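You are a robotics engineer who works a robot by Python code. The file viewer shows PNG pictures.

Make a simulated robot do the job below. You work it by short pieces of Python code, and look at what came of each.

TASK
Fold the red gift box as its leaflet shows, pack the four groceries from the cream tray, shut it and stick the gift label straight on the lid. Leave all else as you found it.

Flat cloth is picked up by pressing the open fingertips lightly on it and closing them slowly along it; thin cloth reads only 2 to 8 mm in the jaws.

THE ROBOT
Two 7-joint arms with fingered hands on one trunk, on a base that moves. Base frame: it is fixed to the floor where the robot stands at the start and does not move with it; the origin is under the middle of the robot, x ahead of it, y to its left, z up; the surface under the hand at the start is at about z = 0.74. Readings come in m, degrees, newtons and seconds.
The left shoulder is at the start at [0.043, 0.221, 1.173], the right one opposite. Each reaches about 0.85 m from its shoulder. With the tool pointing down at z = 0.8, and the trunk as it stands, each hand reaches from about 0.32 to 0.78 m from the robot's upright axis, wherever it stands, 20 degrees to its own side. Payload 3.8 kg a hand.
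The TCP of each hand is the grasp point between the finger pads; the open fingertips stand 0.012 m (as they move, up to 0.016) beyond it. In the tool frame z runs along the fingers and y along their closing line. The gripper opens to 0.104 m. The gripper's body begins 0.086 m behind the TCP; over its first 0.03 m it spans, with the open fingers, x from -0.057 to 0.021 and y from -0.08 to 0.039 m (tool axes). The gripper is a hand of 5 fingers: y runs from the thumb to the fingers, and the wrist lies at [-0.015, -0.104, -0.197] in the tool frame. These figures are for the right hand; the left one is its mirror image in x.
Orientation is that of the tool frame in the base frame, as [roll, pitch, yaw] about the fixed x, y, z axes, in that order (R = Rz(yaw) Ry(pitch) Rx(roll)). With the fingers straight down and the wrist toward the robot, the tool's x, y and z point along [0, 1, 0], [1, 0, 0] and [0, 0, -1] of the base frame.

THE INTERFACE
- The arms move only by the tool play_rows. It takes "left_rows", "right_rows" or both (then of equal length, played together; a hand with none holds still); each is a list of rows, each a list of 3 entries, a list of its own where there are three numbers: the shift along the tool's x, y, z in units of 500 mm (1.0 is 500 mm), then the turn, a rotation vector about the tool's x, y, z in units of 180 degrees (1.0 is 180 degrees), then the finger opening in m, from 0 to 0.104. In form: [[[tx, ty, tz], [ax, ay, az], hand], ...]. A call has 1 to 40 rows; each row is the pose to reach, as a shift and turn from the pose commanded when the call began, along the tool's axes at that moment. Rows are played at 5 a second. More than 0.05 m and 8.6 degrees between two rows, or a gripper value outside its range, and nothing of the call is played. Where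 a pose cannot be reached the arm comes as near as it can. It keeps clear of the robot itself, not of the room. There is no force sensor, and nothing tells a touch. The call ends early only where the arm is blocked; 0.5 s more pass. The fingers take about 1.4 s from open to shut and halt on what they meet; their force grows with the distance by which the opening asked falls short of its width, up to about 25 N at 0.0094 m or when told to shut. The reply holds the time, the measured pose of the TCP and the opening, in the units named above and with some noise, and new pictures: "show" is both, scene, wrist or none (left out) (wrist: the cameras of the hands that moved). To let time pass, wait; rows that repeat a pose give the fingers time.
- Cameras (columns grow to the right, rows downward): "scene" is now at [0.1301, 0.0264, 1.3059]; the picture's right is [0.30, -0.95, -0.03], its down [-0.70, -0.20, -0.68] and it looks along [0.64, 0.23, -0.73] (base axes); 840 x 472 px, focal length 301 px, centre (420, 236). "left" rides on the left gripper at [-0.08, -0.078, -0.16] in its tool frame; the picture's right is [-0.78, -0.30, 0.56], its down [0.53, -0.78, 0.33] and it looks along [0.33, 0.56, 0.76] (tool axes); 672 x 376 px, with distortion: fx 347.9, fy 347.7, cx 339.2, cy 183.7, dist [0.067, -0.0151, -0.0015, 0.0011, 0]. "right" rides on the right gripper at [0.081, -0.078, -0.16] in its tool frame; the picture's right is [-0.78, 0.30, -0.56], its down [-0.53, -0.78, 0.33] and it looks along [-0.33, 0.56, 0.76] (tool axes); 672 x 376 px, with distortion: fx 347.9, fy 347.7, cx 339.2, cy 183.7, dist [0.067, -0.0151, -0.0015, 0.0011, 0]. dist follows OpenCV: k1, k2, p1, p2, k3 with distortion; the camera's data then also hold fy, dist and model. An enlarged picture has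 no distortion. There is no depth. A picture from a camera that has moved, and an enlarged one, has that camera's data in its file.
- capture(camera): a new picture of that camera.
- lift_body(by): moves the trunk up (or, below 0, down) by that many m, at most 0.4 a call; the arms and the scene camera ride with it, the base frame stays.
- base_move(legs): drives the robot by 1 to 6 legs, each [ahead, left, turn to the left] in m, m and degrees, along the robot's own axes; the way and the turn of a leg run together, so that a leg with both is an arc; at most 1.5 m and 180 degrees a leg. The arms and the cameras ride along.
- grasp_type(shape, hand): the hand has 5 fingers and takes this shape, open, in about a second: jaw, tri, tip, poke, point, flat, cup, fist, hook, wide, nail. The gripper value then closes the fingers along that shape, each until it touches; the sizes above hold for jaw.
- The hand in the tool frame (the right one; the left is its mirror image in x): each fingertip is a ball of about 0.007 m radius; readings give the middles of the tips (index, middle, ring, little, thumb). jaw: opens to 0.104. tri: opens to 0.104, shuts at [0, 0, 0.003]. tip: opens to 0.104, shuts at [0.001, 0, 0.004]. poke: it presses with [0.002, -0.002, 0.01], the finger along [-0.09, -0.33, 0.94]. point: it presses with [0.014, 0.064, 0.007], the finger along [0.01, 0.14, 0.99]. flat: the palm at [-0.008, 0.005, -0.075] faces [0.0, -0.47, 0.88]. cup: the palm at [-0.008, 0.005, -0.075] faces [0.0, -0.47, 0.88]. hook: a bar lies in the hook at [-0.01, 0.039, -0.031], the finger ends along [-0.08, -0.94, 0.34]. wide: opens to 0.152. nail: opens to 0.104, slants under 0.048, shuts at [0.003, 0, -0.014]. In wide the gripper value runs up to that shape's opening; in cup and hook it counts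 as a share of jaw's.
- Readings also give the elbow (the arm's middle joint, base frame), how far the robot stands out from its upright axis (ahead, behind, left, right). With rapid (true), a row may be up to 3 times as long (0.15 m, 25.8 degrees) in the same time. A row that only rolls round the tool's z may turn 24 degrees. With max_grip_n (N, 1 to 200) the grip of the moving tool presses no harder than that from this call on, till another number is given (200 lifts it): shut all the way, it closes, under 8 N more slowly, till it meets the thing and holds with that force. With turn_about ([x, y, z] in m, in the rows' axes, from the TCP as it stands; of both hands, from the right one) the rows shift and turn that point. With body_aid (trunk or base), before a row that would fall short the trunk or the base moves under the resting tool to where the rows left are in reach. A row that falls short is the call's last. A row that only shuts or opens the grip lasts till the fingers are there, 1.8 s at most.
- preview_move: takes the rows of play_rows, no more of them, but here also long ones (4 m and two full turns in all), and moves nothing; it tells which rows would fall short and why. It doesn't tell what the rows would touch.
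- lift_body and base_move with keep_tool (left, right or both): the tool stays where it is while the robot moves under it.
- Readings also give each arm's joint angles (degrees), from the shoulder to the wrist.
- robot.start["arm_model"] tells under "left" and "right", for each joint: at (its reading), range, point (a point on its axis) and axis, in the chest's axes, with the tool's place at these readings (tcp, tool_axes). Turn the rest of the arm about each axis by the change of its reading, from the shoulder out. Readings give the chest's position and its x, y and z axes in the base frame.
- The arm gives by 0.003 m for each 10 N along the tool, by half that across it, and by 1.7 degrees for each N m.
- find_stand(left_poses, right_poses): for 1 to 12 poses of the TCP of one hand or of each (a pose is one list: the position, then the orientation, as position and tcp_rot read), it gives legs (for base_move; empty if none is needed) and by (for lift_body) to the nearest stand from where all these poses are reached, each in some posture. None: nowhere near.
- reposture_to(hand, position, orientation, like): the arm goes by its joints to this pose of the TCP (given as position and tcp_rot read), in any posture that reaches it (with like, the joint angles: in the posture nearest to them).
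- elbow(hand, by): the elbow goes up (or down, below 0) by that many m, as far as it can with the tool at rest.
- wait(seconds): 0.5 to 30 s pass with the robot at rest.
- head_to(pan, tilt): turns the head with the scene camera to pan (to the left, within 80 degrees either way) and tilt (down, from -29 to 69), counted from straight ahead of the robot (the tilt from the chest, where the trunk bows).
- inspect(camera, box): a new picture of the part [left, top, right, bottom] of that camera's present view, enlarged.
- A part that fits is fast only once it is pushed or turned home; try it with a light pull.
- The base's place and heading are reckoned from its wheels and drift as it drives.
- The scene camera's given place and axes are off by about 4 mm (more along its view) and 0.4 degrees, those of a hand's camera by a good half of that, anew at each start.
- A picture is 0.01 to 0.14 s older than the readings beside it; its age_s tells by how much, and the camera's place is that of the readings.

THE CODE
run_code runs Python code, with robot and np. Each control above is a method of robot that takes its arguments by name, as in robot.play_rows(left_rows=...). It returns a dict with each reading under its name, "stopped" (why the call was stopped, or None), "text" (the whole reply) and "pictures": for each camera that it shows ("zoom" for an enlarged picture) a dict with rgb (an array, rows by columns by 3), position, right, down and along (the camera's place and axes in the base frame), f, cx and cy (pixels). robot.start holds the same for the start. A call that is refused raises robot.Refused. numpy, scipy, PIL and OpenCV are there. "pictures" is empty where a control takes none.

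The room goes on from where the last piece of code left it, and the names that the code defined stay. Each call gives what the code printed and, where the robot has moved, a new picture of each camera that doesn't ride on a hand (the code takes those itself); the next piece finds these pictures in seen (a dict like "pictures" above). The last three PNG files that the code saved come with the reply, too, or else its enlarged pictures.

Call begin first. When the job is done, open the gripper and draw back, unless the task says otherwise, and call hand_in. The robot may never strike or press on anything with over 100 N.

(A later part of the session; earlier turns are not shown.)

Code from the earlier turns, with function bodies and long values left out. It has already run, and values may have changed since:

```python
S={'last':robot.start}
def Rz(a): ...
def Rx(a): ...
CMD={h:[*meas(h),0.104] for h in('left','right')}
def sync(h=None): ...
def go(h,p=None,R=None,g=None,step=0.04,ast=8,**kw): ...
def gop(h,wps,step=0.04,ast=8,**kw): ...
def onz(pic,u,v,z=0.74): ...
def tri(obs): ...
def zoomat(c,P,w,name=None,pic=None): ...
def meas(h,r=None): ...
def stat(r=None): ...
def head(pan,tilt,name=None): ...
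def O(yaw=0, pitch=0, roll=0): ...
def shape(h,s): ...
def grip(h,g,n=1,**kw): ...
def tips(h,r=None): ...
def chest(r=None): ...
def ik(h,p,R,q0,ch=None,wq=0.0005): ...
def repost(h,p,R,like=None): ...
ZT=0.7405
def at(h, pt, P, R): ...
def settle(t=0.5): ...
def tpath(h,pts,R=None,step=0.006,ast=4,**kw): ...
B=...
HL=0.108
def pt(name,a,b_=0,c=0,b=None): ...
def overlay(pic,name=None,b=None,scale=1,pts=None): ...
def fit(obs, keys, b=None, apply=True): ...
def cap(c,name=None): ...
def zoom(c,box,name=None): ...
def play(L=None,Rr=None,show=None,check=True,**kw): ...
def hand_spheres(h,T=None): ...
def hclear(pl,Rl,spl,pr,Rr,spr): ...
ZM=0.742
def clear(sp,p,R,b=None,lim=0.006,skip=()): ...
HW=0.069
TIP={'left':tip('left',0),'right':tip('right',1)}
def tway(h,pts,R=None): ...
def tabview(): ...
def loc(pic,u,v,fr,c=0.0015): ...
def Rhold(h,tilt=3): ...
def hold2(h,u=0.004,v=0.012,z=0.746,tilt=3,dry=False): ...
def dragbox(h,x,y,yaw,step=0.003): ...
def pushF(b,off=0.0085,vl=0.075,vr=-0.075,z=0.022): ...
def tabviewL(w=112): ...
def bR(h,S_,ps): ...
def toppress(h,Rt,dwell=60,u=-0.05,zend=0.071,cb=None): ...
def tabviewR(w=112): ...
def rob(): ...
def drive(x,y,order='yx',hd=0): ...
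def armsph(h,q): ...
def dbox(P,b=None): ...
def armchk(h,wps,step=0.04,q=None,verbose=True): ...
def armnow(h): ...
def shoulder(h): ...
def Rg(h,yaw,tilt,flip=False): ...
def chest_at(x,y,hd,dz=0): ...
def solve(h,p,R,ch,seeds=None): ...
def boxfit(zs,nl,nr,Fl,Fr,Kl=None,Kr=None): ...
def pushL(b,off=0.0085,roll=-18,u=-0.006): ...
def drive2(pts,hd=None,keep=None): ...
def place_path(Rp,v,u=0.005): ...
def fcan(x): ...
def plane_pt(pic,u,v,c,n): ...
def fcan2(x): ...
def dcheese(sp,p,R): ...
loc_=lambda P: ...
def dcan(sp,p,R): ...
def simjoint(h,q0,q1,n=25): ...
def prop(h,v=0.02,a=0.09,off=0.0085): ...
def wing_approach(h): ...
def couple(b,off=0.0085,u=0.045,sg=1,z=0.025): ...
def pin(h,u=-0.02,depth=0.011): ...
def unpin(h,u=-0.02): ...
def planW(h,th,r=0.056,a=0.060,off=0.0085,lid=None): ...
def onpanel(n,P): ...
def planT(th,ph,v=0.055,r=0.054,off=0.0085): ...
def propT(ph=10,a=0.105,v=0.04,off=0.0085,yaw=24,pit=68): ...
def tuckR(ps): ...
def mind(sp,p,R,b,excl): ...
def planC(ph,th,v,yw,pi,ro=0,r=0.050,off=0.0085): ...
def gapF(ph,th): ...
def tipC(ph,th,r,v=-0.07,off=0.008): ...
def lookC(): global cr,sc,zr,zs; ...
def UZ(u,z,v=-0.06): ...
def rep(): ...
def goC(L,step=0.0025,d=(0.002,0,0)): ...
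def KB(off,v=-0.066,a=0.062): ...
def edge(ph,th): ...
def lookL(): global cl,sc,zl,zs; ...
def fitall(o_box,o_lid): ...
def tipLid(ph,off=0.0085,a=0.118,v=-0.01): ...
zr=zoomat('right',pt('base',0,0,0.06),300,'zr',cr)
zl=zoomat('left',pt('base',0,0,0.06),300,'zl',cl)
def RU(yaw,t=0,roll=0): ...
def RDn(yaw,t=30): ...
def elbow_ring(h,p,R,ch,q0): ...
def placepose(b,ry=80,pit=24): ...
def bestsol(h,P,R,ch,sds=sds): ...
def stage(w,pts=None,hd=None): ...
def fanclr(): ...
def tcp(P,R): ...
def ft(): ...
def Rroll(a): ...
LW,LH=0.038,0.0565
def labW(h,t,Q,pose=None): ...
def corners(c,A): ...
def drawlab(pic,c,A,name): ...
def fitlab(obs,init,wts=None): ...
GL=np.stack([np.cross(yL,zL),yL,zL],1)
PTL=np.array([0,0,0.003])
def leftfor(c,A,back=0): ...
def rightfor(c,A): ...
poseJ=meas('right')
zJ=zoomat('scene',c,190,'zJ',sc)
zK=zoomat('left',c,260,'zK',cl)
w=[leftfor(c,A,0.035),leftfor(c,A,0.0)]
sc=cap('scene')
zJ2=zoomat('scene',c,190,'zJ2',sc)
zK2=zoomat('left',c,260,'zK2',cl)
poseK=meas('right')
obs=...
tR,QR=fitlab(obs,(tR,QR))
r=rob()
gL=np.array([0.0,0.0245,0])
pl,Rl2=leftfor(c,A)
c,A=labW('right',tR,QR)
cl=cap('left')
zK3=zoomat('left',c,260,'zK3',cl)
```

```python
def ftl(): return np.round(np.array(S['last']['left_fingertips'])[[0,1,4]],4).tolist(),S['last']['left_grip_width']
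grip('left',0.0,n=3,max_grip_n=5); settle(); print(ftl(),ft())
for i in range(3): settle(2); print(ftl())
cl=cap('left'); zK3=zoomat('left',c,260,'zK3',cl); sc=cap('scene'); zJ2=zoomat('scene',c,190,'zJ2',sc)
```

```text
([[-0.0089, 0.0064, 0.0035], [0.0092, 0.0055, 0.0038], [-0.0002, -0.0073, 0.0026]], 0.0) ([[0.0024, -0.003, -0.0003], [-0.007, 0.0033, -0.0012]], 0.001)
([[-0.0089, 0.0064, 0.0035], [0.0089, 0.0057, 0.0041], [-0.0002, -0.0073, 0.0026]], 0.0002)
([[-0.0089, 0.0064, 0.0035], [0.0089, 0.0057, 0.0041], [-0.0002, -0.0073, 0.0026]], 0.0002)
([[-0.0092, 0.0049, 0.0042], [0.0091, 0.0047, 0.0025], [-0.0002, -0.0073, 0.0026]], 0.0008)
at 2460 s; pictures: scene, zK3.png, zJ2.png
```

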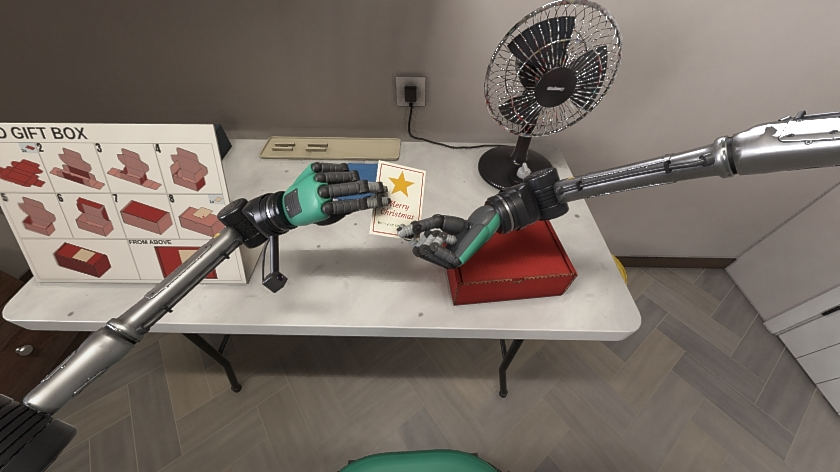

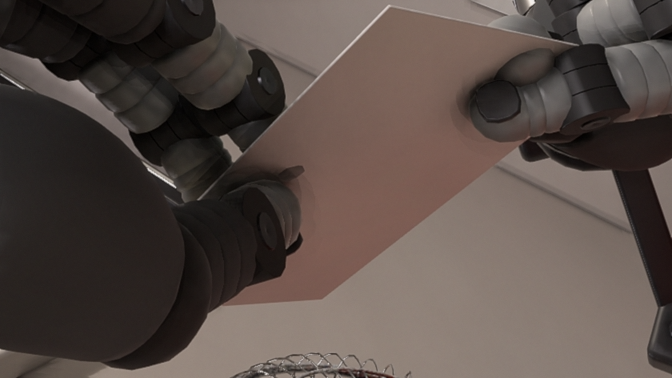

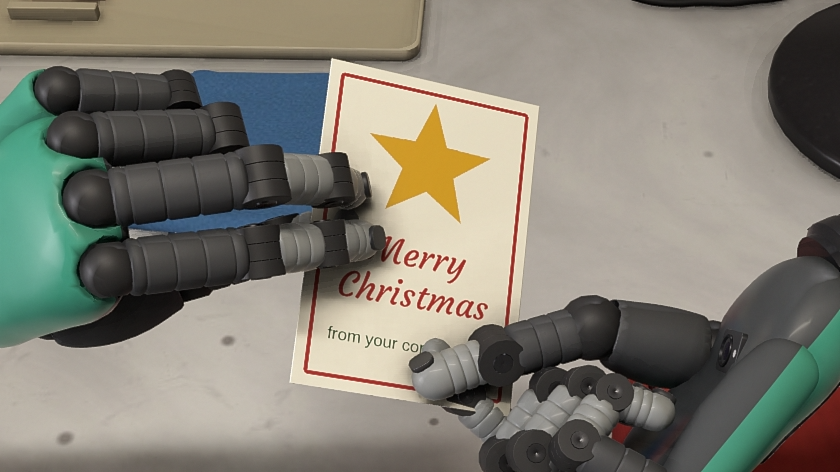

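```python
grip('left',0.0,n=3,max_grip_n=7); settle(1); print(ftl())
sync('right'); p,R,_=CMD['right']; c,A=labW('right',tR,QR)
rows=[(p+A@np.array(d),R,g) for d,g in (([-0.001,0,0.0003],0.02),([-0.003,0,0.0015],0.03),([-0.007,0,0.0035],0.035),([-0.013,-0.002,0.005],0.035),([-0.02,-0.008,0.007],0.035),([-0.028,-0.02,0.009],0.035),([-0.035,-0.035,0.01],0.035),([-0.04,-0.05,0.01],0.035))]
play(Rr=rows); settle(); print(ftl(),ft())
cl=cap('left'); zK3=zoomat('left',c,260,'zK3',cl); sc=cap('scene'); zJ2=zoomat('scene',c,190,'zJ2',sc); poseL=meas('left')
```

```text
([[-0.0093, 0.0044, 0.0045], [0.0088, 0.0049, 0.0037], [-0.0004, -0.0062, 0.0032]], 0.0001)
([[-0.0091, 0.0063, 0.0037], [0.0088, 0.0049, 0.0037], [-0.0004, -0.0062, 0.0032]], 0.0001) ([[0.0, 0.0248, 0.0041], [0.0, -0.0259, 0.0018]], 0.0376)
at 2465 s; pictures: scene, zK3.png, zJ2.png
```

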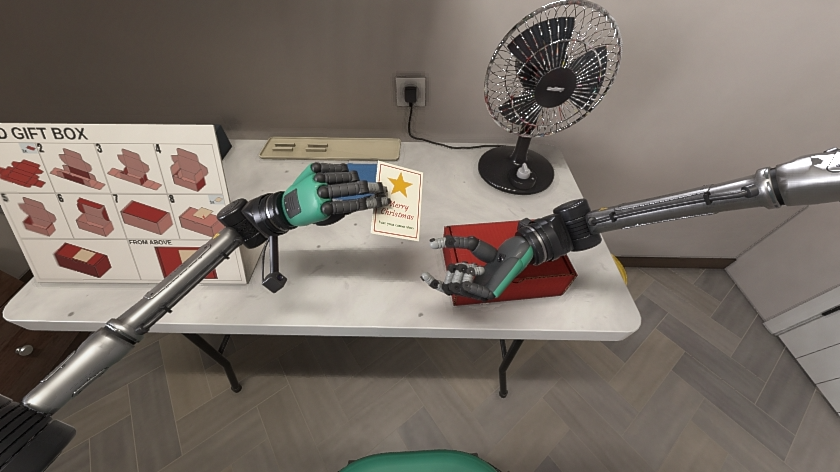

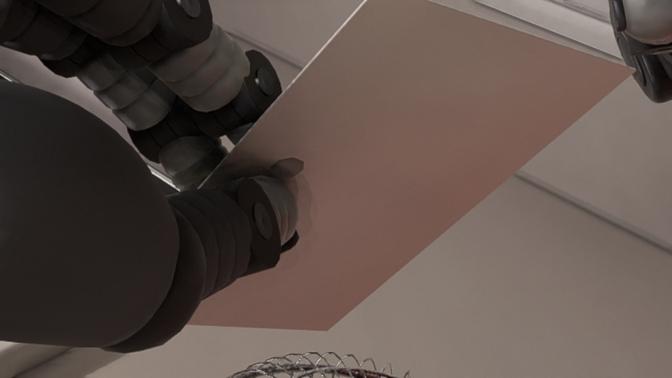

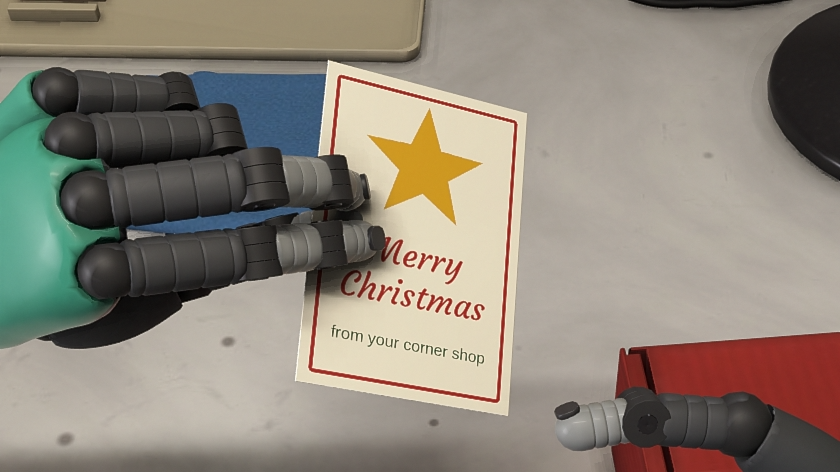

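```python
grip('left',0.0,n=2,max_grip_n=5); print(ftl())
p,R,_=CMD['right']
w=[(p+[-0.01,-0.07,0.03],Rz(-5)@R),(np.array([0.42,-0.36,0.96]),RU(55,10))]
o=armchk('right',w,step=0.02); assert o[:,4:].min()>25
try:
    gop('right',w,step=0.02,ast=6)
except Exception as e: print(e)
settle(); stat(); print(ftl())
P=np.array([0.40,-0.42,0.94]); R=O(45,30)
q0=S['last']['right_joint angles']
for sd in ([-10,40,20,105,90,-70,-65],[0,60,-20,110,-60,50,80]):
    q1,e,a=ik('right',P,R,sd,wq=0.002); print(q1.round(),round(e,1)); o=simjoint('right',q0,q1)
```

```text
([[-0.0078, 0.0051, 0.0032], [0.0088, 0.0049, 0.0037], [-0.0002, -0.0071, 0.0036]], 0.0001)
ikerr 0.0  leaf arm 578 hand 395  box arm 88 hand 27 q [  3. 130. -22. 134.   2.  17. -92.] elb [ 0.09 -0.59  1.32]
left [ 0.475  -0.1057  0.969 ] [  77.4  -54.1 -150.8] g 0.0001 err mm [-1.7  1.3  1.6] ang 0.2 J [35.3, 36.9, -37.6, 87.3, -21.0, 67.8, 41.9] elb [0.18 0.24 0.94]
right [ 0.418  -0.3603  0.9593] [  -0.6   79.8 -125.5] g 0.0375 err mm [-2.  -0.3 -0.7] ang 0.2 J [5.1, 128.5, -23.0, 134.0, -5.0, 17.7, -86.6] elb [ 0.08 -0.6   1.32]
t 2469.0 stopped None chest [ 0.005 -0.138  1.152]
([[-0.0078, 0.0051, 0.0032], [0.0088, 0.0049, 0.0037], [0.0005, -0.0058, 0.0025]], 0.0001)
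[-14.  34.  35. 129.  92. -68. -43.] 0.0
tool range [ 0.4  -0.44  0.94] [ 0.54 -0.34  1.03] leaf/box/table [0.521 0.104 0.177]
[-26.  47.  37. 129. -78.  54. 135.] 0.0
tool range [ 0.4  -0.42  0.94] [ 0.42 -0.28  0.98] leaf/box/table [0.467 0.106 0.177]
at 2469 s; pictures: scene
```

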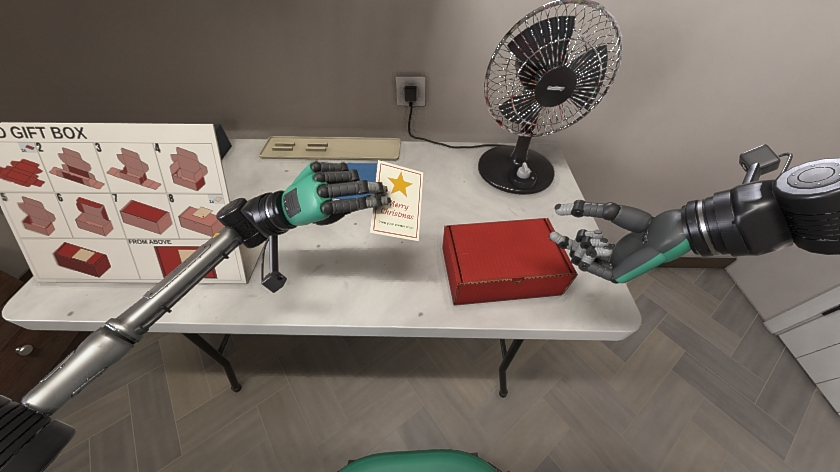

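```python
shape('right','point'); CMD['right'][2]=0.0
P=np.array([0.39,-0.44,0.93]); R=O(45,30)
q1,e,a=ik('right',P,R,[-10,40,20,105,90,-70,-65],wq=0.002); o=simjoint('right',S['last']['right_joint angles'],q1)
r=repost('right',P,R,like=q1); settle(); sync(); stat(); print(ftl())
drive2([(0.02,-0.25)]); stat(); print(ftl())
sc=head(-5,48); zs=zoomat('scene',pt('base',0,0,0.06),200,'zs',sc); overlay(zs,'ov')
```

```text
point 0.0961 [[0.0145, 0.0634, -0.0011], [-0.0093, -0.0083, -0.0513], [-0.0239, -0.0108, -0.0583], [-0.0386, -0.0105, -0.0615], [0.0192, 0.0327, -0.0267]]
tool range [ 0.39 -0.45  0.93] [ 0.54 -0.34  1.03] leaf/box/table [0.517 0.073 0.151]
left [ 0.4751 -0.1057  0.9689] [  77.4  -54.1 -150.7] g 0.0001 err mm [0. 0. 0.] ang 0.0 J [35.3, 36.9, -37.6, 87.4, -21.0, 67.8, 41.9] elb [0.18 0.24 0.94]
right [ 0.3898 -0.4399  0.9303] [  0.  -30.1  44.9] g 0.0961 err mm [0. 0. 0.] ang 0.0 J [-28.4, 44.1, 40.1, 127.1, 105.2, -56.4, -50.6] elb [-0.06 -0.58  0.97]
t 2474.6 stopped None chest [ 0.006 -0.138  1.152]
([[-0.0078, 0.0051, 0.0032], [0.0088, 0.0049, 0.0037], [0.0008, -0.0071, 0.0028]], 0.0001)
robot [ 0.02  -0.248 -0.2  ]
left [ 0.5051 -0.2166  0.9675] [  77.3  -53.9 -150.7] g 0.0001 err mm [0. 0. 0.] ang 0.0 J [35.3, 36.9, -37.6, 87.4, -21.1, 67.7, 41.9] elb [0.2  0.14 0.94]
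right [ 0.4189 -0.5499  0.9297] [  0.  -30.1  45. ] g 0.0961 err mm [0. 0. 0.] ang 0.0 J [-28.3, 44.1, 40.1, 127.1, 105.2, -56.4, -50.6] elb [-0.03 -0.68  0.97]
t 2476.9 stopped None chest [ 0.034 -0.247  1.151]
([[-0.0089, 0.0064, 0.0038], [0.0098, 0.0061, 0.0039], [-0.0004, -0.0066, 0.003]], 0.0001)
at 2478 s; pictures: scene, zs.png, ov.png
```

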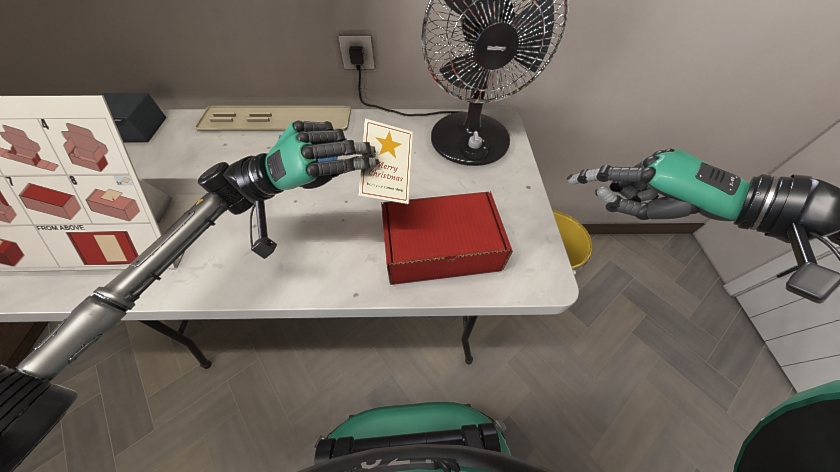

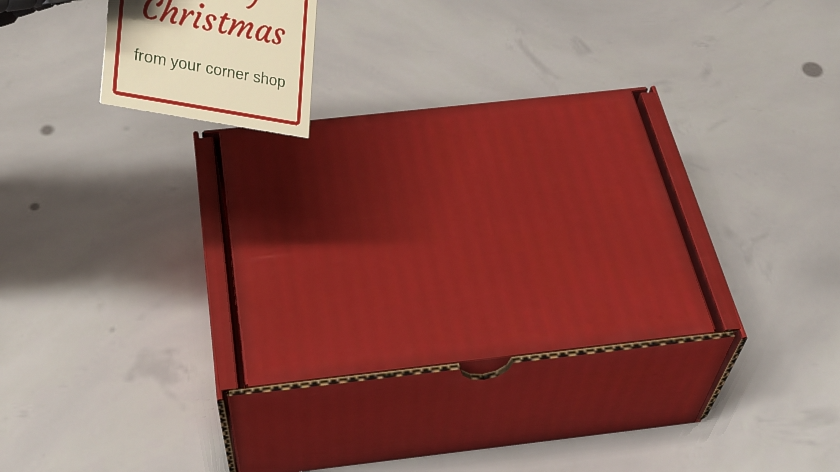

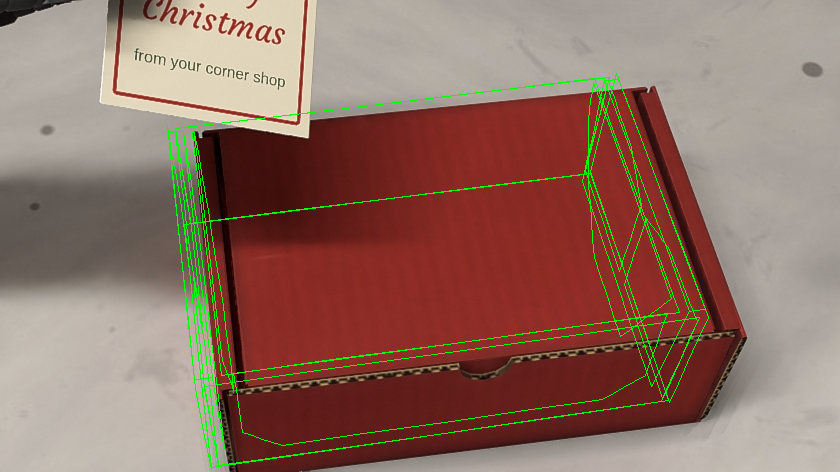

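```python
fit([(zs,706,421,'base',-HW-0.0015,-HL-0.0015),(zs,746,337,'SR',0.0765,-0.0705),(zs,194,133,'SL',0.0765,-0.0705),(zs,654,87,'SR',0.0765,0.0705),(zs,217,399,'SL',0.0765,0.0705)],['x','y','yaw'])
Ry_=Rz(B['yaw'])
obsL=[(zJ2,poseL,328,60,'fl'),(zJ2,poseL,527,113,'fr'),(zJ2,poseL,508,415,'nr'),(zJ2,poseL,295,380,'nl'),(zK3,poseL,634,69,'nr'),(zK3,poseL,327,330,'fr'),(zK3,poseL,366,0,'L'),(zK3,poseL,198,188,'L'),(zK3,poseL,188,324,'F'),(zK3,poseL,430,0,'N')]
tL,QL=fitlab(obsL,(-GL.T@gL+PTL,GL.T))
def leftfor2(c,A):
    R=A@QL.T; return c-R@tL,R
def labtarget(roll,gap,du=0,dv=0):
    A=Ry_@Rx(roll); edge=pt('base',du,-0.020-LW+dv,ZL+gap); return edge+A[:,1]*LW,A
ZL=0.0768
spl=hand_spheres('left'); spr=hand_spheres('right')
for roll in (20,24,28,32):
    pl,Rl2=leftfor2(*labtarget(roll,0.0)); print(roll,clear(spl,pl,Rl2,lim=0.02),bestsol('left',pl,Rl2,chest(),[S['last']['left_joint angles']]))
w=tway('right',[(pt('base',-0.02,-0.15,0.135),Ry_@O(62,22))]); o=armchk('right',w,step=0.02); assert o[:,4:].min()>20
gop('right',w,step=0.02,ast=6); settle(); sync('right')
cr=cap('right','cr'); overlay(cr,'ovr',scale=1.5)
```

```text
{'x': 0.4854, 'y': -0.3334, 'yaw': 3.1095} resid mm [2.  1.6 2.  1.4 2.7]
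resid [1.7 1.5 0.2 0.8 1.9 0.8 0.7 0.5 0.5 1.6] t [-0.0082 -0.0038  0.0274] axes [[0.942, -0.069, 0.329], [0.335, 0.111, -0.936], [0.028, 0.991, 0.128]] pinch on label [-0.0009  0.0269  0.0008]
20 ['F:palm 13', 'lid:thumb -8', 'tuck:thumb 13', 'FL:palm -1', 'KL:wrist 19', 'WL:thumb -5', 'SL:palm -8', 'PL:palm -8', 'IL:thumb -4', 'table:wrist -13'] [(43, [23.0, 20.0, -44.0, 79.0, -18.0, 52.0, 39.0], [0.17, 0.05, 0.88])]
24 ['F:palm 19', 'lid:thumb 1', 'tuck:thumb 18', 'FL:wrist 9', 'WL:thumb 6', 'SL:palm 3', 'PL:palm 2', 'IL:palm 6', 'table:wrist 6'] [(46, [24.0, 23.0, -45.0, 83.0, -20.0, 47.0, 41.0], [0.17, 0.07, 0.88])]
28 ['lid:thumb 9', 'FL:wrist 14', 'WL:thumb 17', 'SL:wrist 8', 'PL:wrist 9', 'IL:wrist 15'] [(48, [26.0, 25.0, -47.0, 87.0, -22.0, 41.0, 44.0], [0.17, 0.08, 0.89])]
32 ['lid:thumb 16', 'SL:wrist 15', 'PL:wrist 16'] [(51, [28.0, 28.0, -49.0, 91.0, -24.0, 36.0, 47.0], [0.18, 0.09, 0.9])]
ikerr 0.0  leaf arm 801 hand 666  box arm 274 hand 64 q [ -1.  56.   9. 103. 110. -67. -68.] elb [ 0.07 -0.71  0.98]
at 2480 s; pictures: scene, cr.png, ovr.png
```

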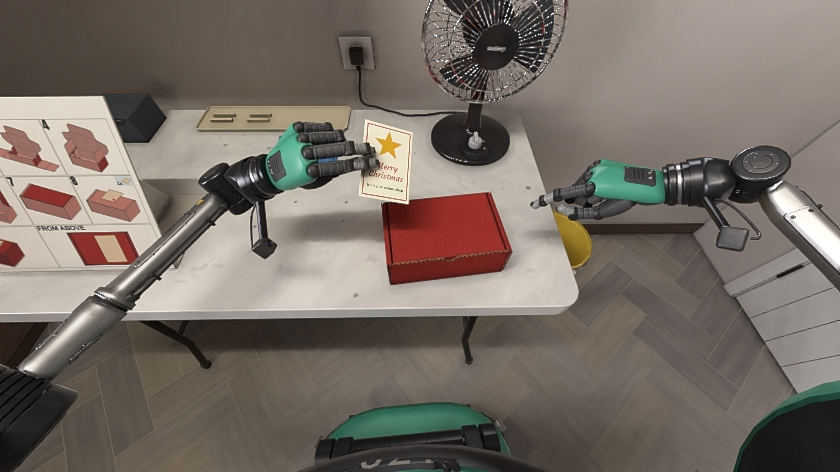

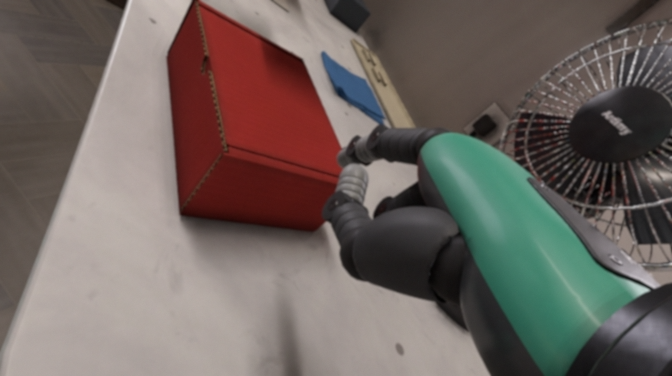

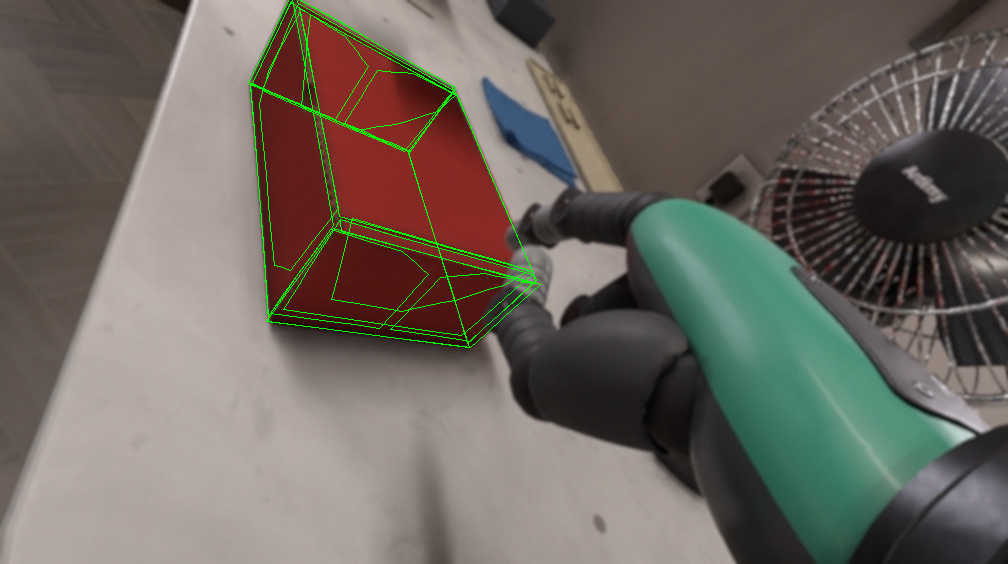

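```python
w=[leftfor2(*labtarget(31,0.07)),leftfor2(*labtarget(31,0.028))]
o=armchk('left',w,step=0.01); assert o[:,4:].min()>20
gop('left',w,step=0.012,ast=4); settle(1); stat(); print(ftl())
def lookP():
    global sc,zs,cr,zr,cl,zl,poseP
    poseP=meas('left'); sc=cap('scene'); zs=zoomat('scene',pt('base',-0.005,-0.005,0.08),150,'zs',sc)
    cr=cap('right'); zr=zoomat('right',pt('base',0,-0.04,0.09),260,'zr',cr)
    cl=cap('left'); zl=zoomat('left',pt('base',0,-0.03,0.09),330,'zl',cl)
lookP()
```

```text
ikerr 0.0  leaf arm 158 hand 147  box arm 77 hand 34 q [ 28.  29. -49.  95. -25.  34.  50.] elb [0.18 0.1  0.9 ]
left [ 0.4838 -0.3335  0.8824] [ 28.4 -65.2 -96.9] g 0.0001 err mm [-0.1  1.   0.8] ang 0.3 J [28.1, 29.5, -48.7, 95.1, -24.3, 34.0, 49.8] elb [0.18 0.1  0.9 ]
right [ 0.463  -0.5416  0.8536] [  0.  -22.1  65.1] g 0.0961 err mm [ 0.1 -0.1  0.1] ang 0.0 J [-2.2, 58.6, 7.8, 103.3, 112.5, -64.7, -69.2] elb [ 0.07 -0.72  1.  ]
t 2484.4 stopped None chest [ 0.033 -0.248  1.151]
([[-0.0089, 0.0064, 0.0038], [0.0092, 0.0061, 0.0039], [0.001, -0.007, 0.0026]], 0.0001)
at 2484 s; pictures: scene, zs.png, zr.png, zl.png
```

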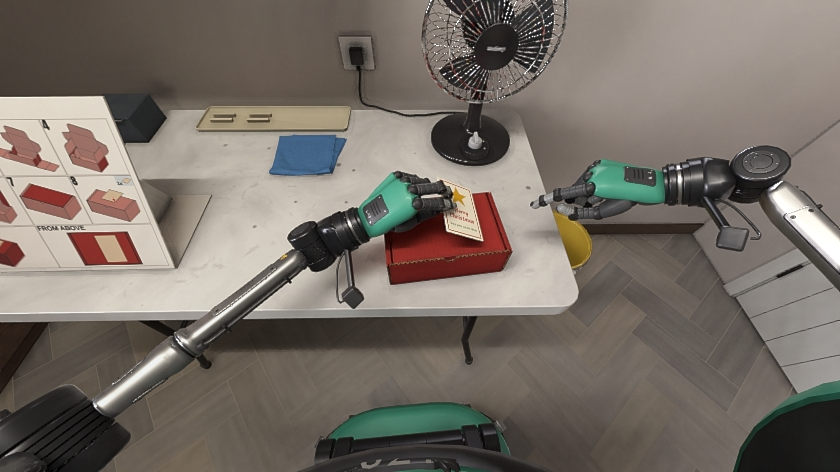

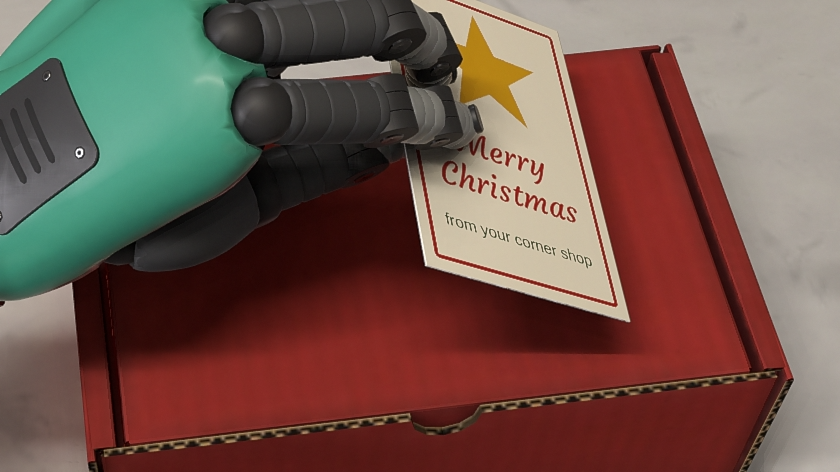

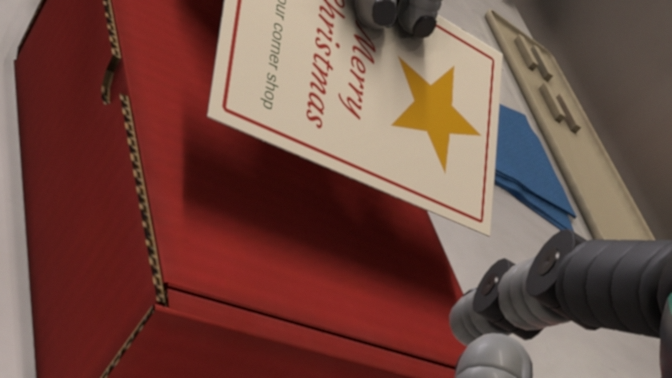

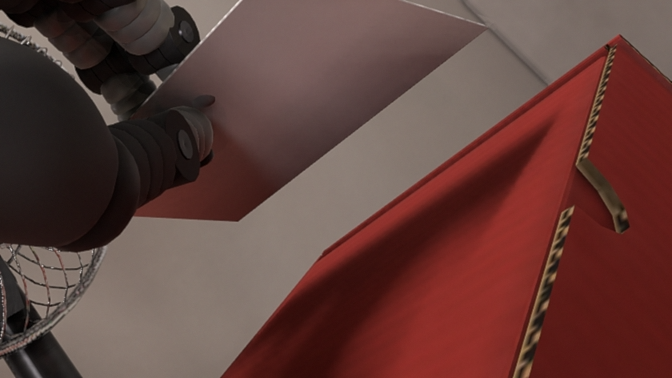

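```python
def T3(nm,*o):
    P,e=tri([(p_,*uv) for p_,uv in o]); print(nm,np.round(loc_(P),4),e); return P
T3('lab nr',(zs,(630,321)),(zr,(208,116)),(zl,(488,26))); T3('lab fr',(zs,(557,31)),(zr,(490,235)),(zl,(240,221)))
T3('S front',(zs,(793,380)),(zr,(153,306)),(zl,(620,36))); T3('S rear',(zs,(670,45)),(zl,(323,252)))
T3('notch R',(zs,(480,406)),(zr,(124,96)),(zl,(580,162))); T3('notch L',(zs,(411,416)),(zr,(116,57)),(zl,(570,208)))
T3('lid fr',(zs,(750,370)),(zr,(166,284)))
for nm,uv in (('lid fl',(125,443)),('lid fr',(750,370)),('lid rr',(643,50)),('F top R',(779,373)),('F top L',(103,452))): print(nm,np.round(loc_(onz(zs,*uv,ZM+0.076)),4))
c,A=labW('left',tL,QL); print(np.round(loc_(corners(c,A)),4))
```

```text
lab nr [-0.0597 -0.0548  0.1038] [0.5, 0.4, 0.6]
lab fr [ 0.0539 -0.0585  0.1073] [1.1, 0.8, 0.8]
S front [-0.0699 -0.1094  0.0751] [1.0, 1.0, 1.1]
S rear [ 0.0728 -0.11    0.0747] [0.8, 0.8]
notch R [-0.0661 -0.0111  0.0737] [0.7, 0.4, 0.6]
notch L [-0.0666  0.0108  0.0734] [0.7, 0.4, 0.6]
lid fr [-0.0647 -0.098   0.0753] [0.1, 0.1]
lid fl [-0.0648  0.099   0.076 ]
lid fr [-0.0652 -0.0977  0.076 ]
lid rr [ 0.0697 -0.0995  0.076 ]
F top R [-0.0675 -0.1065  0.076 ]
F top L [-0.067   0.1058  0.076 ]
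[[ 0.0565  0.0081  0.1449]
 [ 0.0566 -0.0571  0.106 ]
 [-0.0564 -0.0571  0.1055]
 [-0.0565  0.0081  0.1445]]
at 2484 s; pictures: none, as the robot has not moved
```

```python
B['x']+=0.0015; B['yaw']-=0.15; Ry_=Rz(B['yaw']); ZL=0.0753
obsL=[(zs,poseP,630,321,'nr'),(zr,poseP,208,116,'nr'),(zl,poseP,488,26,'nr'),(zs,poseP,557,31,'fr'),(zr,poseP,490,235,'fr'),(zl,poseP,240,221,'fr'),(zs,poseP,425,266,'nl'),(zr,poseP,503,53,'fl'),(zl,poseP,243,0,'L'),(zl,poseP,135,113,'L')]
tL,QL=fitlab(obsL,(tL,QL))
sync('left'); w=[leftfor2(*labtarget(31,0.016)),leftfor2(*labtarget(31,0.006))]
print(clear(spl,*w[-1],lim=0.03))
gop('left',w,step=0.004,ast=2); settle(1); stat(); print(ftl())
lookP(); c,A=labW('left',tL,QL); print(np.round(loc_(corners(c,A)),4))
```

```text
resid [0.5 0.6 0.8 1.2 0.6 0.9 0.6 0.1 0.3 0.1] t [-0.0103 -0.0038  0.0262] axes [[0.937, -0.029, 0.349], [0.35, 0.114, -0.93], [-0.012, 0.993, 0.117]] pinch on label [0.0011 0.0265 0.0009]
['F:wrist 29', 'lid:thumb 19', 'FL:wrist 22', 'WL:wrist 25', 'SL:wrist 16', 'PL:wrist 16', 'IL:wrist 21']
left [ 0.4871 -0.3352  0.8587] [ 23.6 -65.1 -90.5] g 0.0001 err mm [-0.2 -0.4  0.7] ang 0.4 J [26.3, 27.6, -48.4, 92.2, -23.9, 33.8, 48.0] elb [0.18 0.09 0.9 ]
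right [ 0.4629 -0.5416  0.8536] [ -0.1 -22.1  65.1] g 0.0961 err mm [-0.  -0.1  0.1] ang 0.1 J [-2.2, 58.6, 7.8, 103.3, 112.5, -64.7, -69.2] elb [ 0.07 -0.72  1.  ]
t 2487.0 stopped None chest [ 0.033 -0.248  1.151]
([[-0.0091, 0.0049, 0.0035], [0.0089, 0.0048, 0.0046], [0.001, -0.007, 0.0026]], 0.0001)
[[ 0.0562  0.0068  0.121 ]
 [ 0.0562 -0.0581  0.0815]
 [-0.0568 -0.0583  0.0818]
 [-0.0568  0.0066  0.1213]]
at 2487 s; pictures: scene, zs.png, zr.png, zl.png
```

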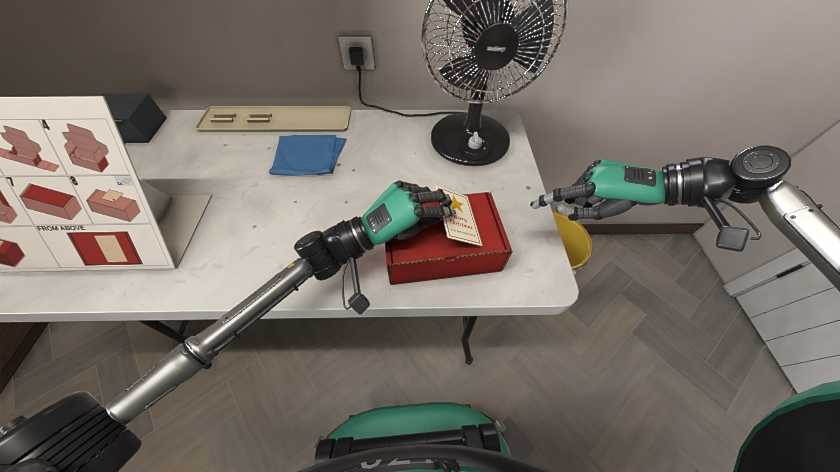

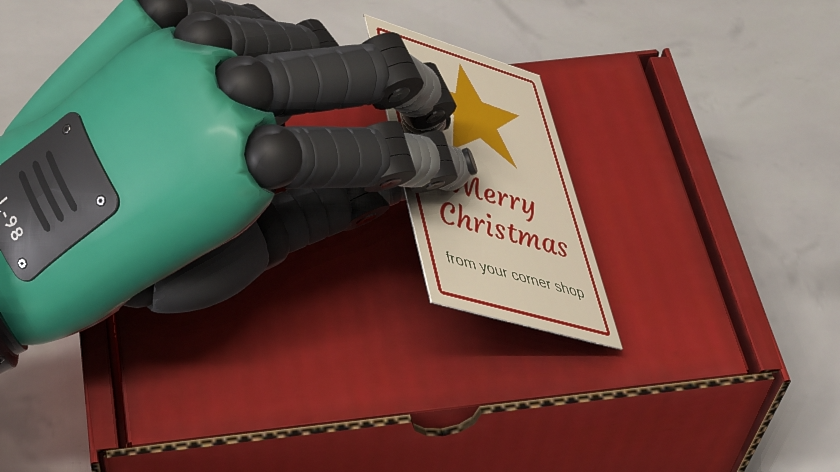

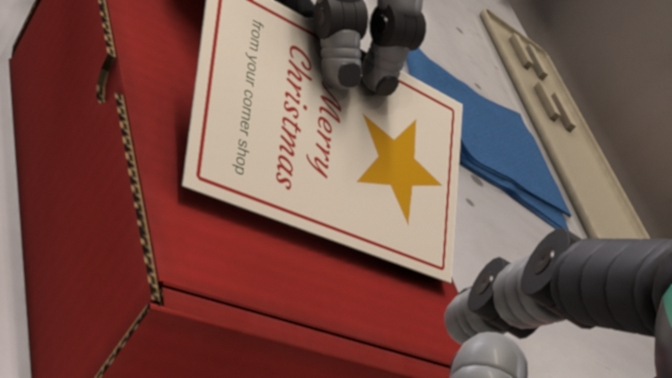

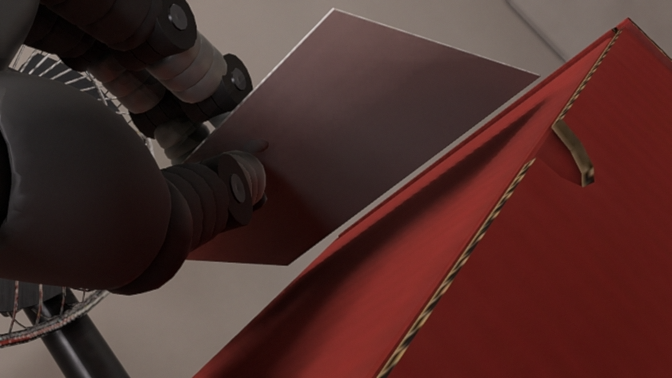

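```python
P1=T3('lab nr',(zs,(622,349)),(zr,(182,186)),(zl,(540,75))); P2=T3('lab fr',(zs,(539,74)),(zr,(451,283)),(zl,(288,265)))
P3=T3('lab nl',(zs,(430,302)),(zl,(334,9))); P4=T3('lab fl',(zs,(362,14)),(zr,(463,104)))
T3('S front',(zs,(790,381)),(zr,(150,304)),(zl,(628,18))); T3('S rear',(zs,(666,49)),(zl,(338,236)))
T3('notch R',(zs,(480,407)),(zr,(121,95)),(zl,(556,122))); T3('notch L',(zs,(411,417)),(zr,(113,57)),(zl,(532,161)))
T3('lid fr',(zs,(747,372)),(zr,(163,283)))
for nm,uv in (('lid fl',(129,445)),('lid fr',(747,372)),('lid rr',(638,53)),('lid r mid',(545,61))): print(nm,np.round(loc_(onz(zs,*uv,ZM+0.0753)),4))
```

```text
lab nr [-0.0558 -0.0585  0.0808] [0.4, 0.5, 0.6]
lab fr [ 0.0584 -0.0574  0.0818] [1.0, 1.0, 0.6]
lab nl [-0.0559  0.0065  0.1206] [0.1, 0.1]
lab fl [0.0576 0.0076 0.1217] [0.7, 0.7]
S front [-0.0708 -0.1095  0.0759] [1.1, 0.9, 1.0]
S rear [ 0.0719 -0.1085  0.0754] [1.6, 1.6]
notch R [-0.0673 -0.0115  0.0742] [0.2, 0.1, 0.1]
notch L [-0.0675  0.0106  0.0737] [0.1, 0.2, 0.1]
lid fr [-0.0657 -0.0981  0.0753] [0.5, 0.5]
lid fl [-0.0666  0.0984  0.0753]
lid fr [-0.0662 -0.098   0.0753]
lid rr [ 0.0698 -0.0985  0.0753]
lid r mid [ 0.0704 -0.0642  0.0753]
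at 2487 s; pictures: none, as the robot has not moved
```

```python
Rp=Ry_@O(64,12)
def ball(roll,up=0.0,d=0.015,u=0.001):
    a=np.radians(roll); return pt('base',u,-0.058+d*np.cos(a)-0.0072*np.sin(a),ZL+d*np.sin(a)+0.0072*np.cos(a)+up)
print(np.round(loc_(ball(31)),4),np.round(loc_(ball(0)),4))
w=tway('right',[(pt('base',0.0,-0.10,0.125),Rp),(ball(31,0.016),Rp)])
spl=hand_spheres('left'); spr=hand_spheres('right')
print(hclear(*meas('left'),spl,*w[-1],spr),clear(spr,at('right',TIP['right'],ball(0),Rp),Rp,lim=0.01)); armchk('right',w,step=0.01)
gop('right',w,step=0.012,ast=4); settle(); sync('right')
tpath('right',[(ball(31,0.011),Rp)],step=0.003); settle()
p,R,_=CMD['left']; go('left',p+Ry_@np.array([-0.0003,0,-0.0062]),R,step=0.002); settle(1)
print(np.round(loc_(tips('right')[0]),4),ftl()); lookP()
```

```text
[ 0.001  -0.0489  0.0892] [ 0.001  -0.043   0.0825]
(29, 'index', 'index') ['lid:indexTip -2']
ikerr 0.0  leaf arm 743 hand 562  box arm 191 hand 21 q [ 19.  55. -17. 110.  90. -61. -48.] elb [ 0.13 -0.7   0.98]
[ 0.0013 -0.0502  0.0987] ([[-0.0091, 0.0049, 0.0035], [0.0094, 0.0051, 0.005], [0.001, -0.007, 0.0026]], 0.0001)
at 2493 s; pictures: scene, zs.png, zr.png, zl.png
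```

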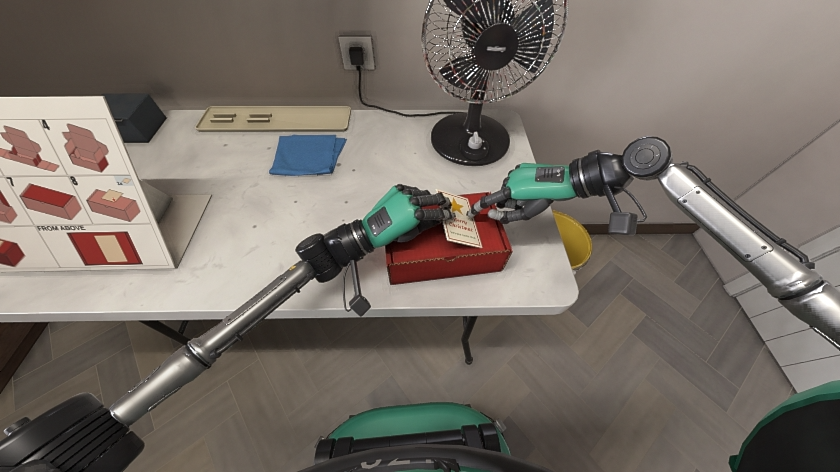

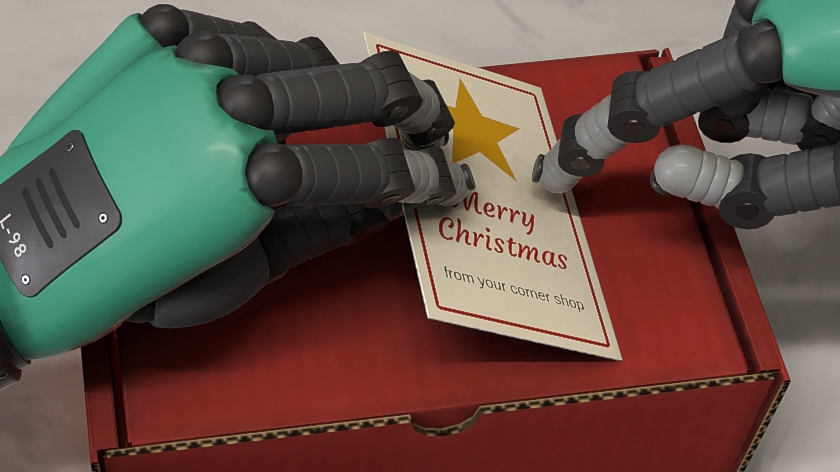

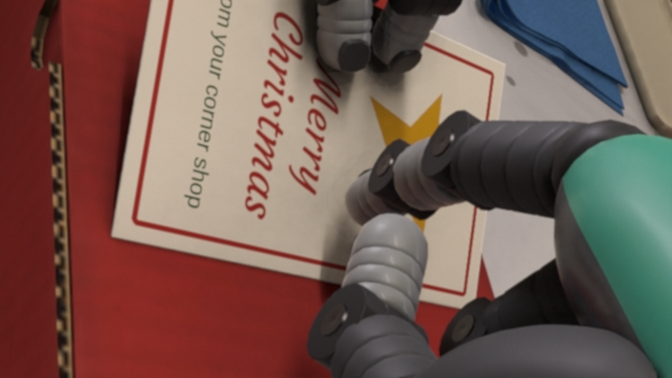

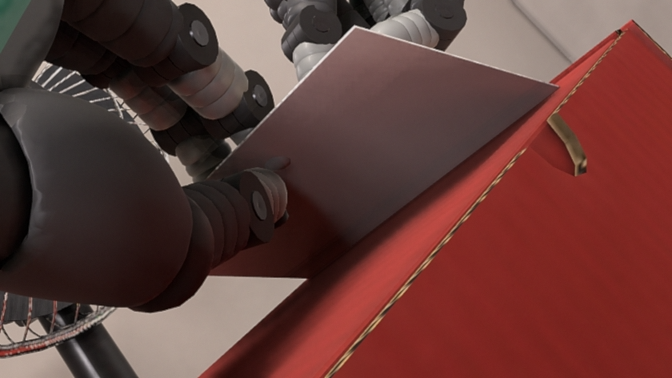

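```python
def rtip(): print('rtip',np.round(loc_(tips('right')[0]),4),'cmd',np.round(loc_(CMD['right'][0]+CMD['right'][1]@TIP['right']),4),np.round((meas('right')[0]-CMD['right'][0])*1000,1))
for up in (0.004,0.0005):
    tpath('right',[(ball(31,up)+Ry_@np.array([0,0.001,0]),Rp)],step=0.002); settle(); rtip()
print(ftl()); lookP()
```

```text
rtip [-0.     -0.0486  0.0919] cmd [ 0.001  -0.0479  0.0932] [-0.2 -0.3 -0.5]
rtip [ 0.0035 -0.0494  0.0892] cmd [ 0.001  -0.0479  0.0897] [ 0.9 -1.5 -0.5]
([[-0.0084, 0.0053, 0.0035], [0.0094, 0.0051, 0.005], [0.001, -0.007, 0.0026]], 0.0001)
at 2497 s; pictures: scene, zs.png, zr.png, zl.png
```

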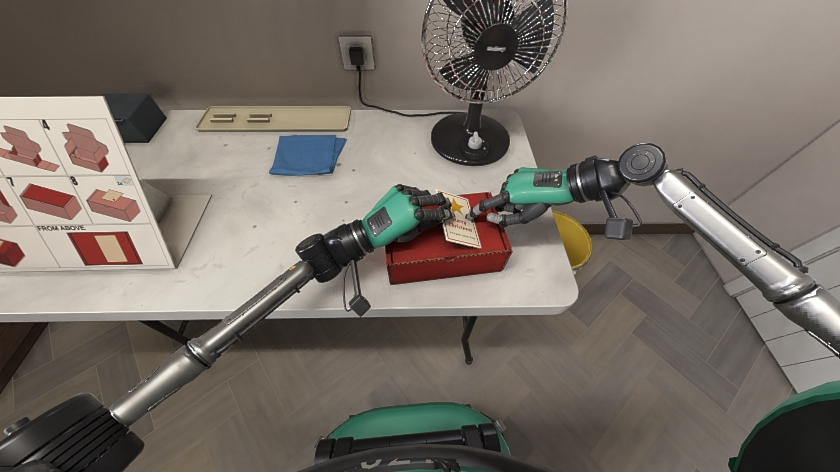

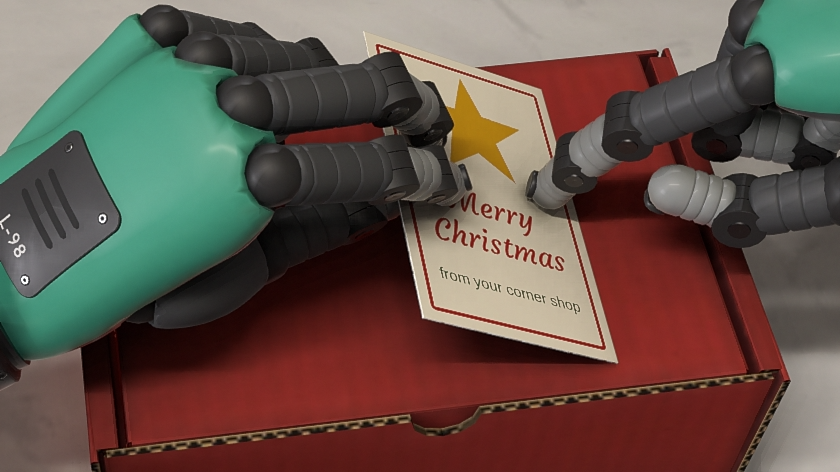

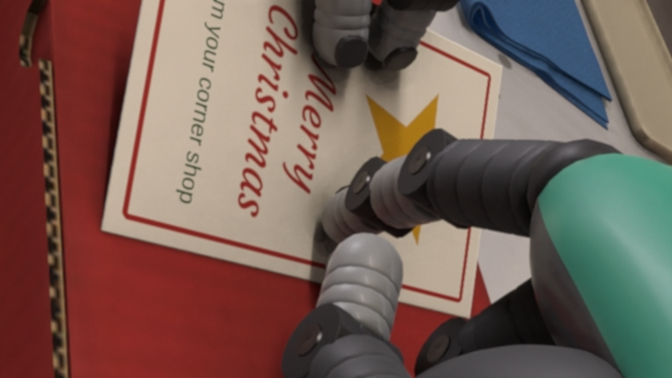

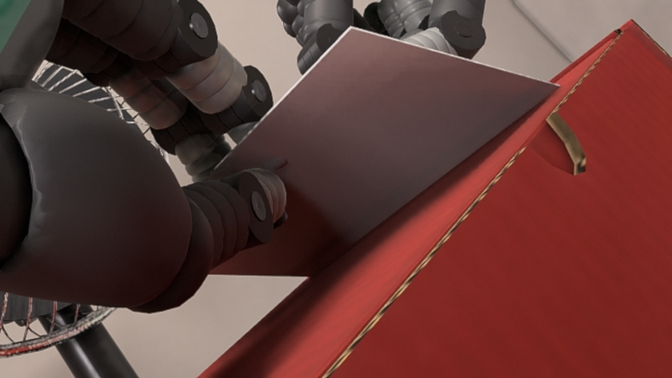

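```python
for nm,uv in (('nr',(617,363)),('fr',(541,89)),('lid fr',(747,373)),('lid rr',(638,53))): print(nm,np.round(loc_(onz(zs,*uv,ZM+0.0750)),4))
sync('left'); pl,Rl2,_=CMD['left']; pr,Rr2,_=CMD['right']
def D(u,v,z): return Ry_@np.array([u,v,z])
Lr=[(pl+D(0,0.0002,0),Rl2,0.004),(pl+D(0,0.0005,0),Rl2,0.008),(pl+D(0,0.001,0),Rl2,0.012),(pl+D(0,0.001,0),Rl2,0.012)]
Rr=[(pr+D(0,0.0002,-0.0004),Rr2,0.0),(pr+D(0,0.0005,-0.0009),Rr2,0.0),(pr+D(0,0.0008,-0.0014),Rr2,0.0),(pr+D(0,0.0008,-0.0014),Rr2,0.0)]
play(Lr,Rr); settle(); rtip(); print(ftl()); lookP()
```

```text
nr [-0.0573 -0.058   0.075 ]
fr [ 0.0579 -0.0599  0.075 ]
lid fr [-0.0663 -0.0981  0.075 ]
lid rr [ 0.0702 -0.0987  0.075 ]
rtip [ 0.0022 -0.047   0.089 ] cmd [ 0.001  -0.0471  0.0883] [ 0.2 -0.5  0.1]
([[-0.009, 0.0134, 0.0038], [0.0085, 0.0129, 0.0035], [0.0001, -0.0137, 0.0028]], 0.0132)
at 2499 s; pictures: scene, zs.png, zr.png, zl.png
```

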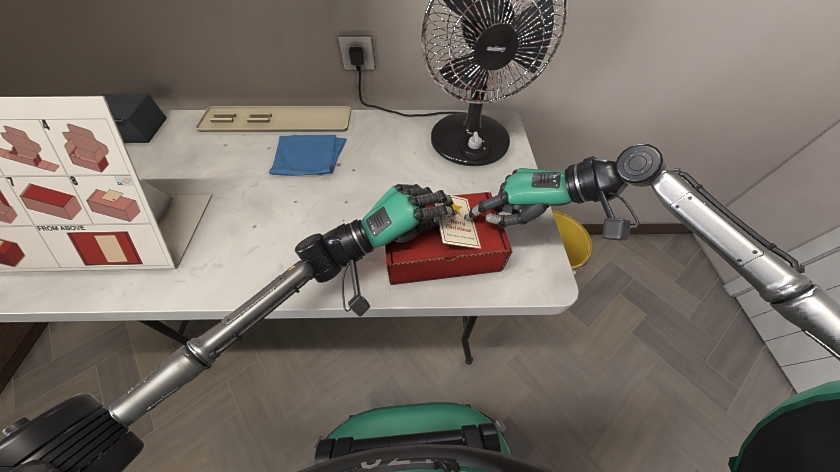

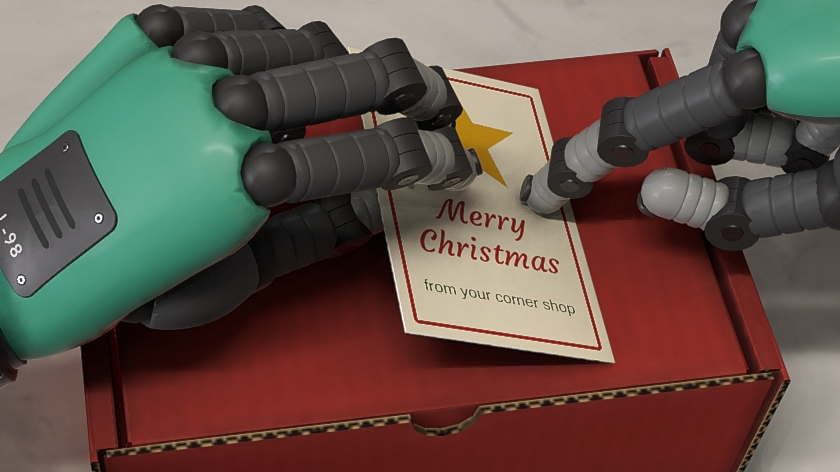

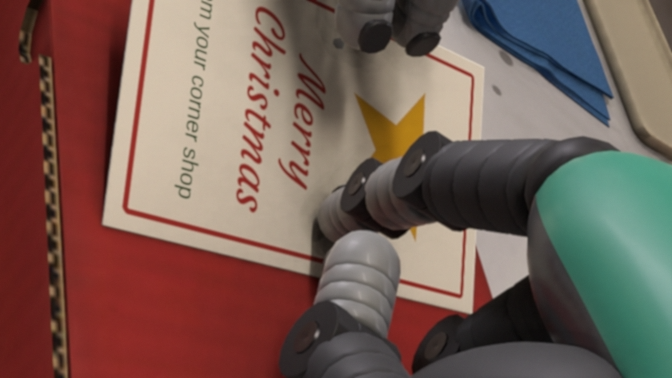

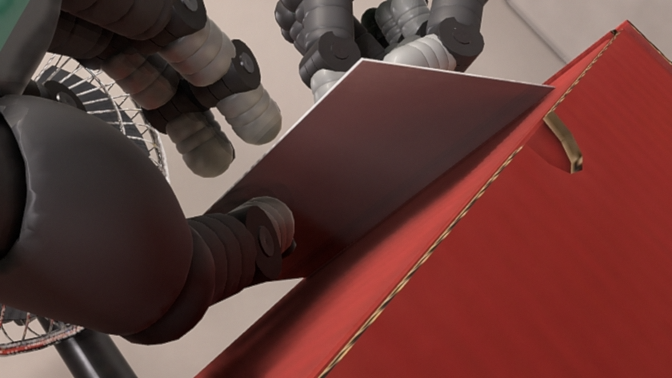

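```python
pl,Rl2,g=CMD['left']; pr,Rr2,_=CMD['right']
dl=[0,0,0.003,0.006,0.009,0.012,0.015,0.017,0.019,0.021,0.023,0.026,0.030,0.034]
dr=[0.0008,0.0016,0.0018,0.002,0.0022,0.0025,0.0028,0.0032,0.0036,0.004,0.0045,0.0055,0.0065,0.007]
play([(pl+D(-0.15*a,a,0),Rl2,g) for a in dl],[(pr+D(0,0.0,-a),Rr2,0.0) for a in dr]); settle(); rtip(); lookP()
```

```text
rtip [ 0.0005 -0.0475  0.0807] cmd [ 0.001  -0.0471  0.0813] [-0.1 -0.7 -0.4]
at 2503 s; pictures: scene, zs.png, zr.png, zl.png
```

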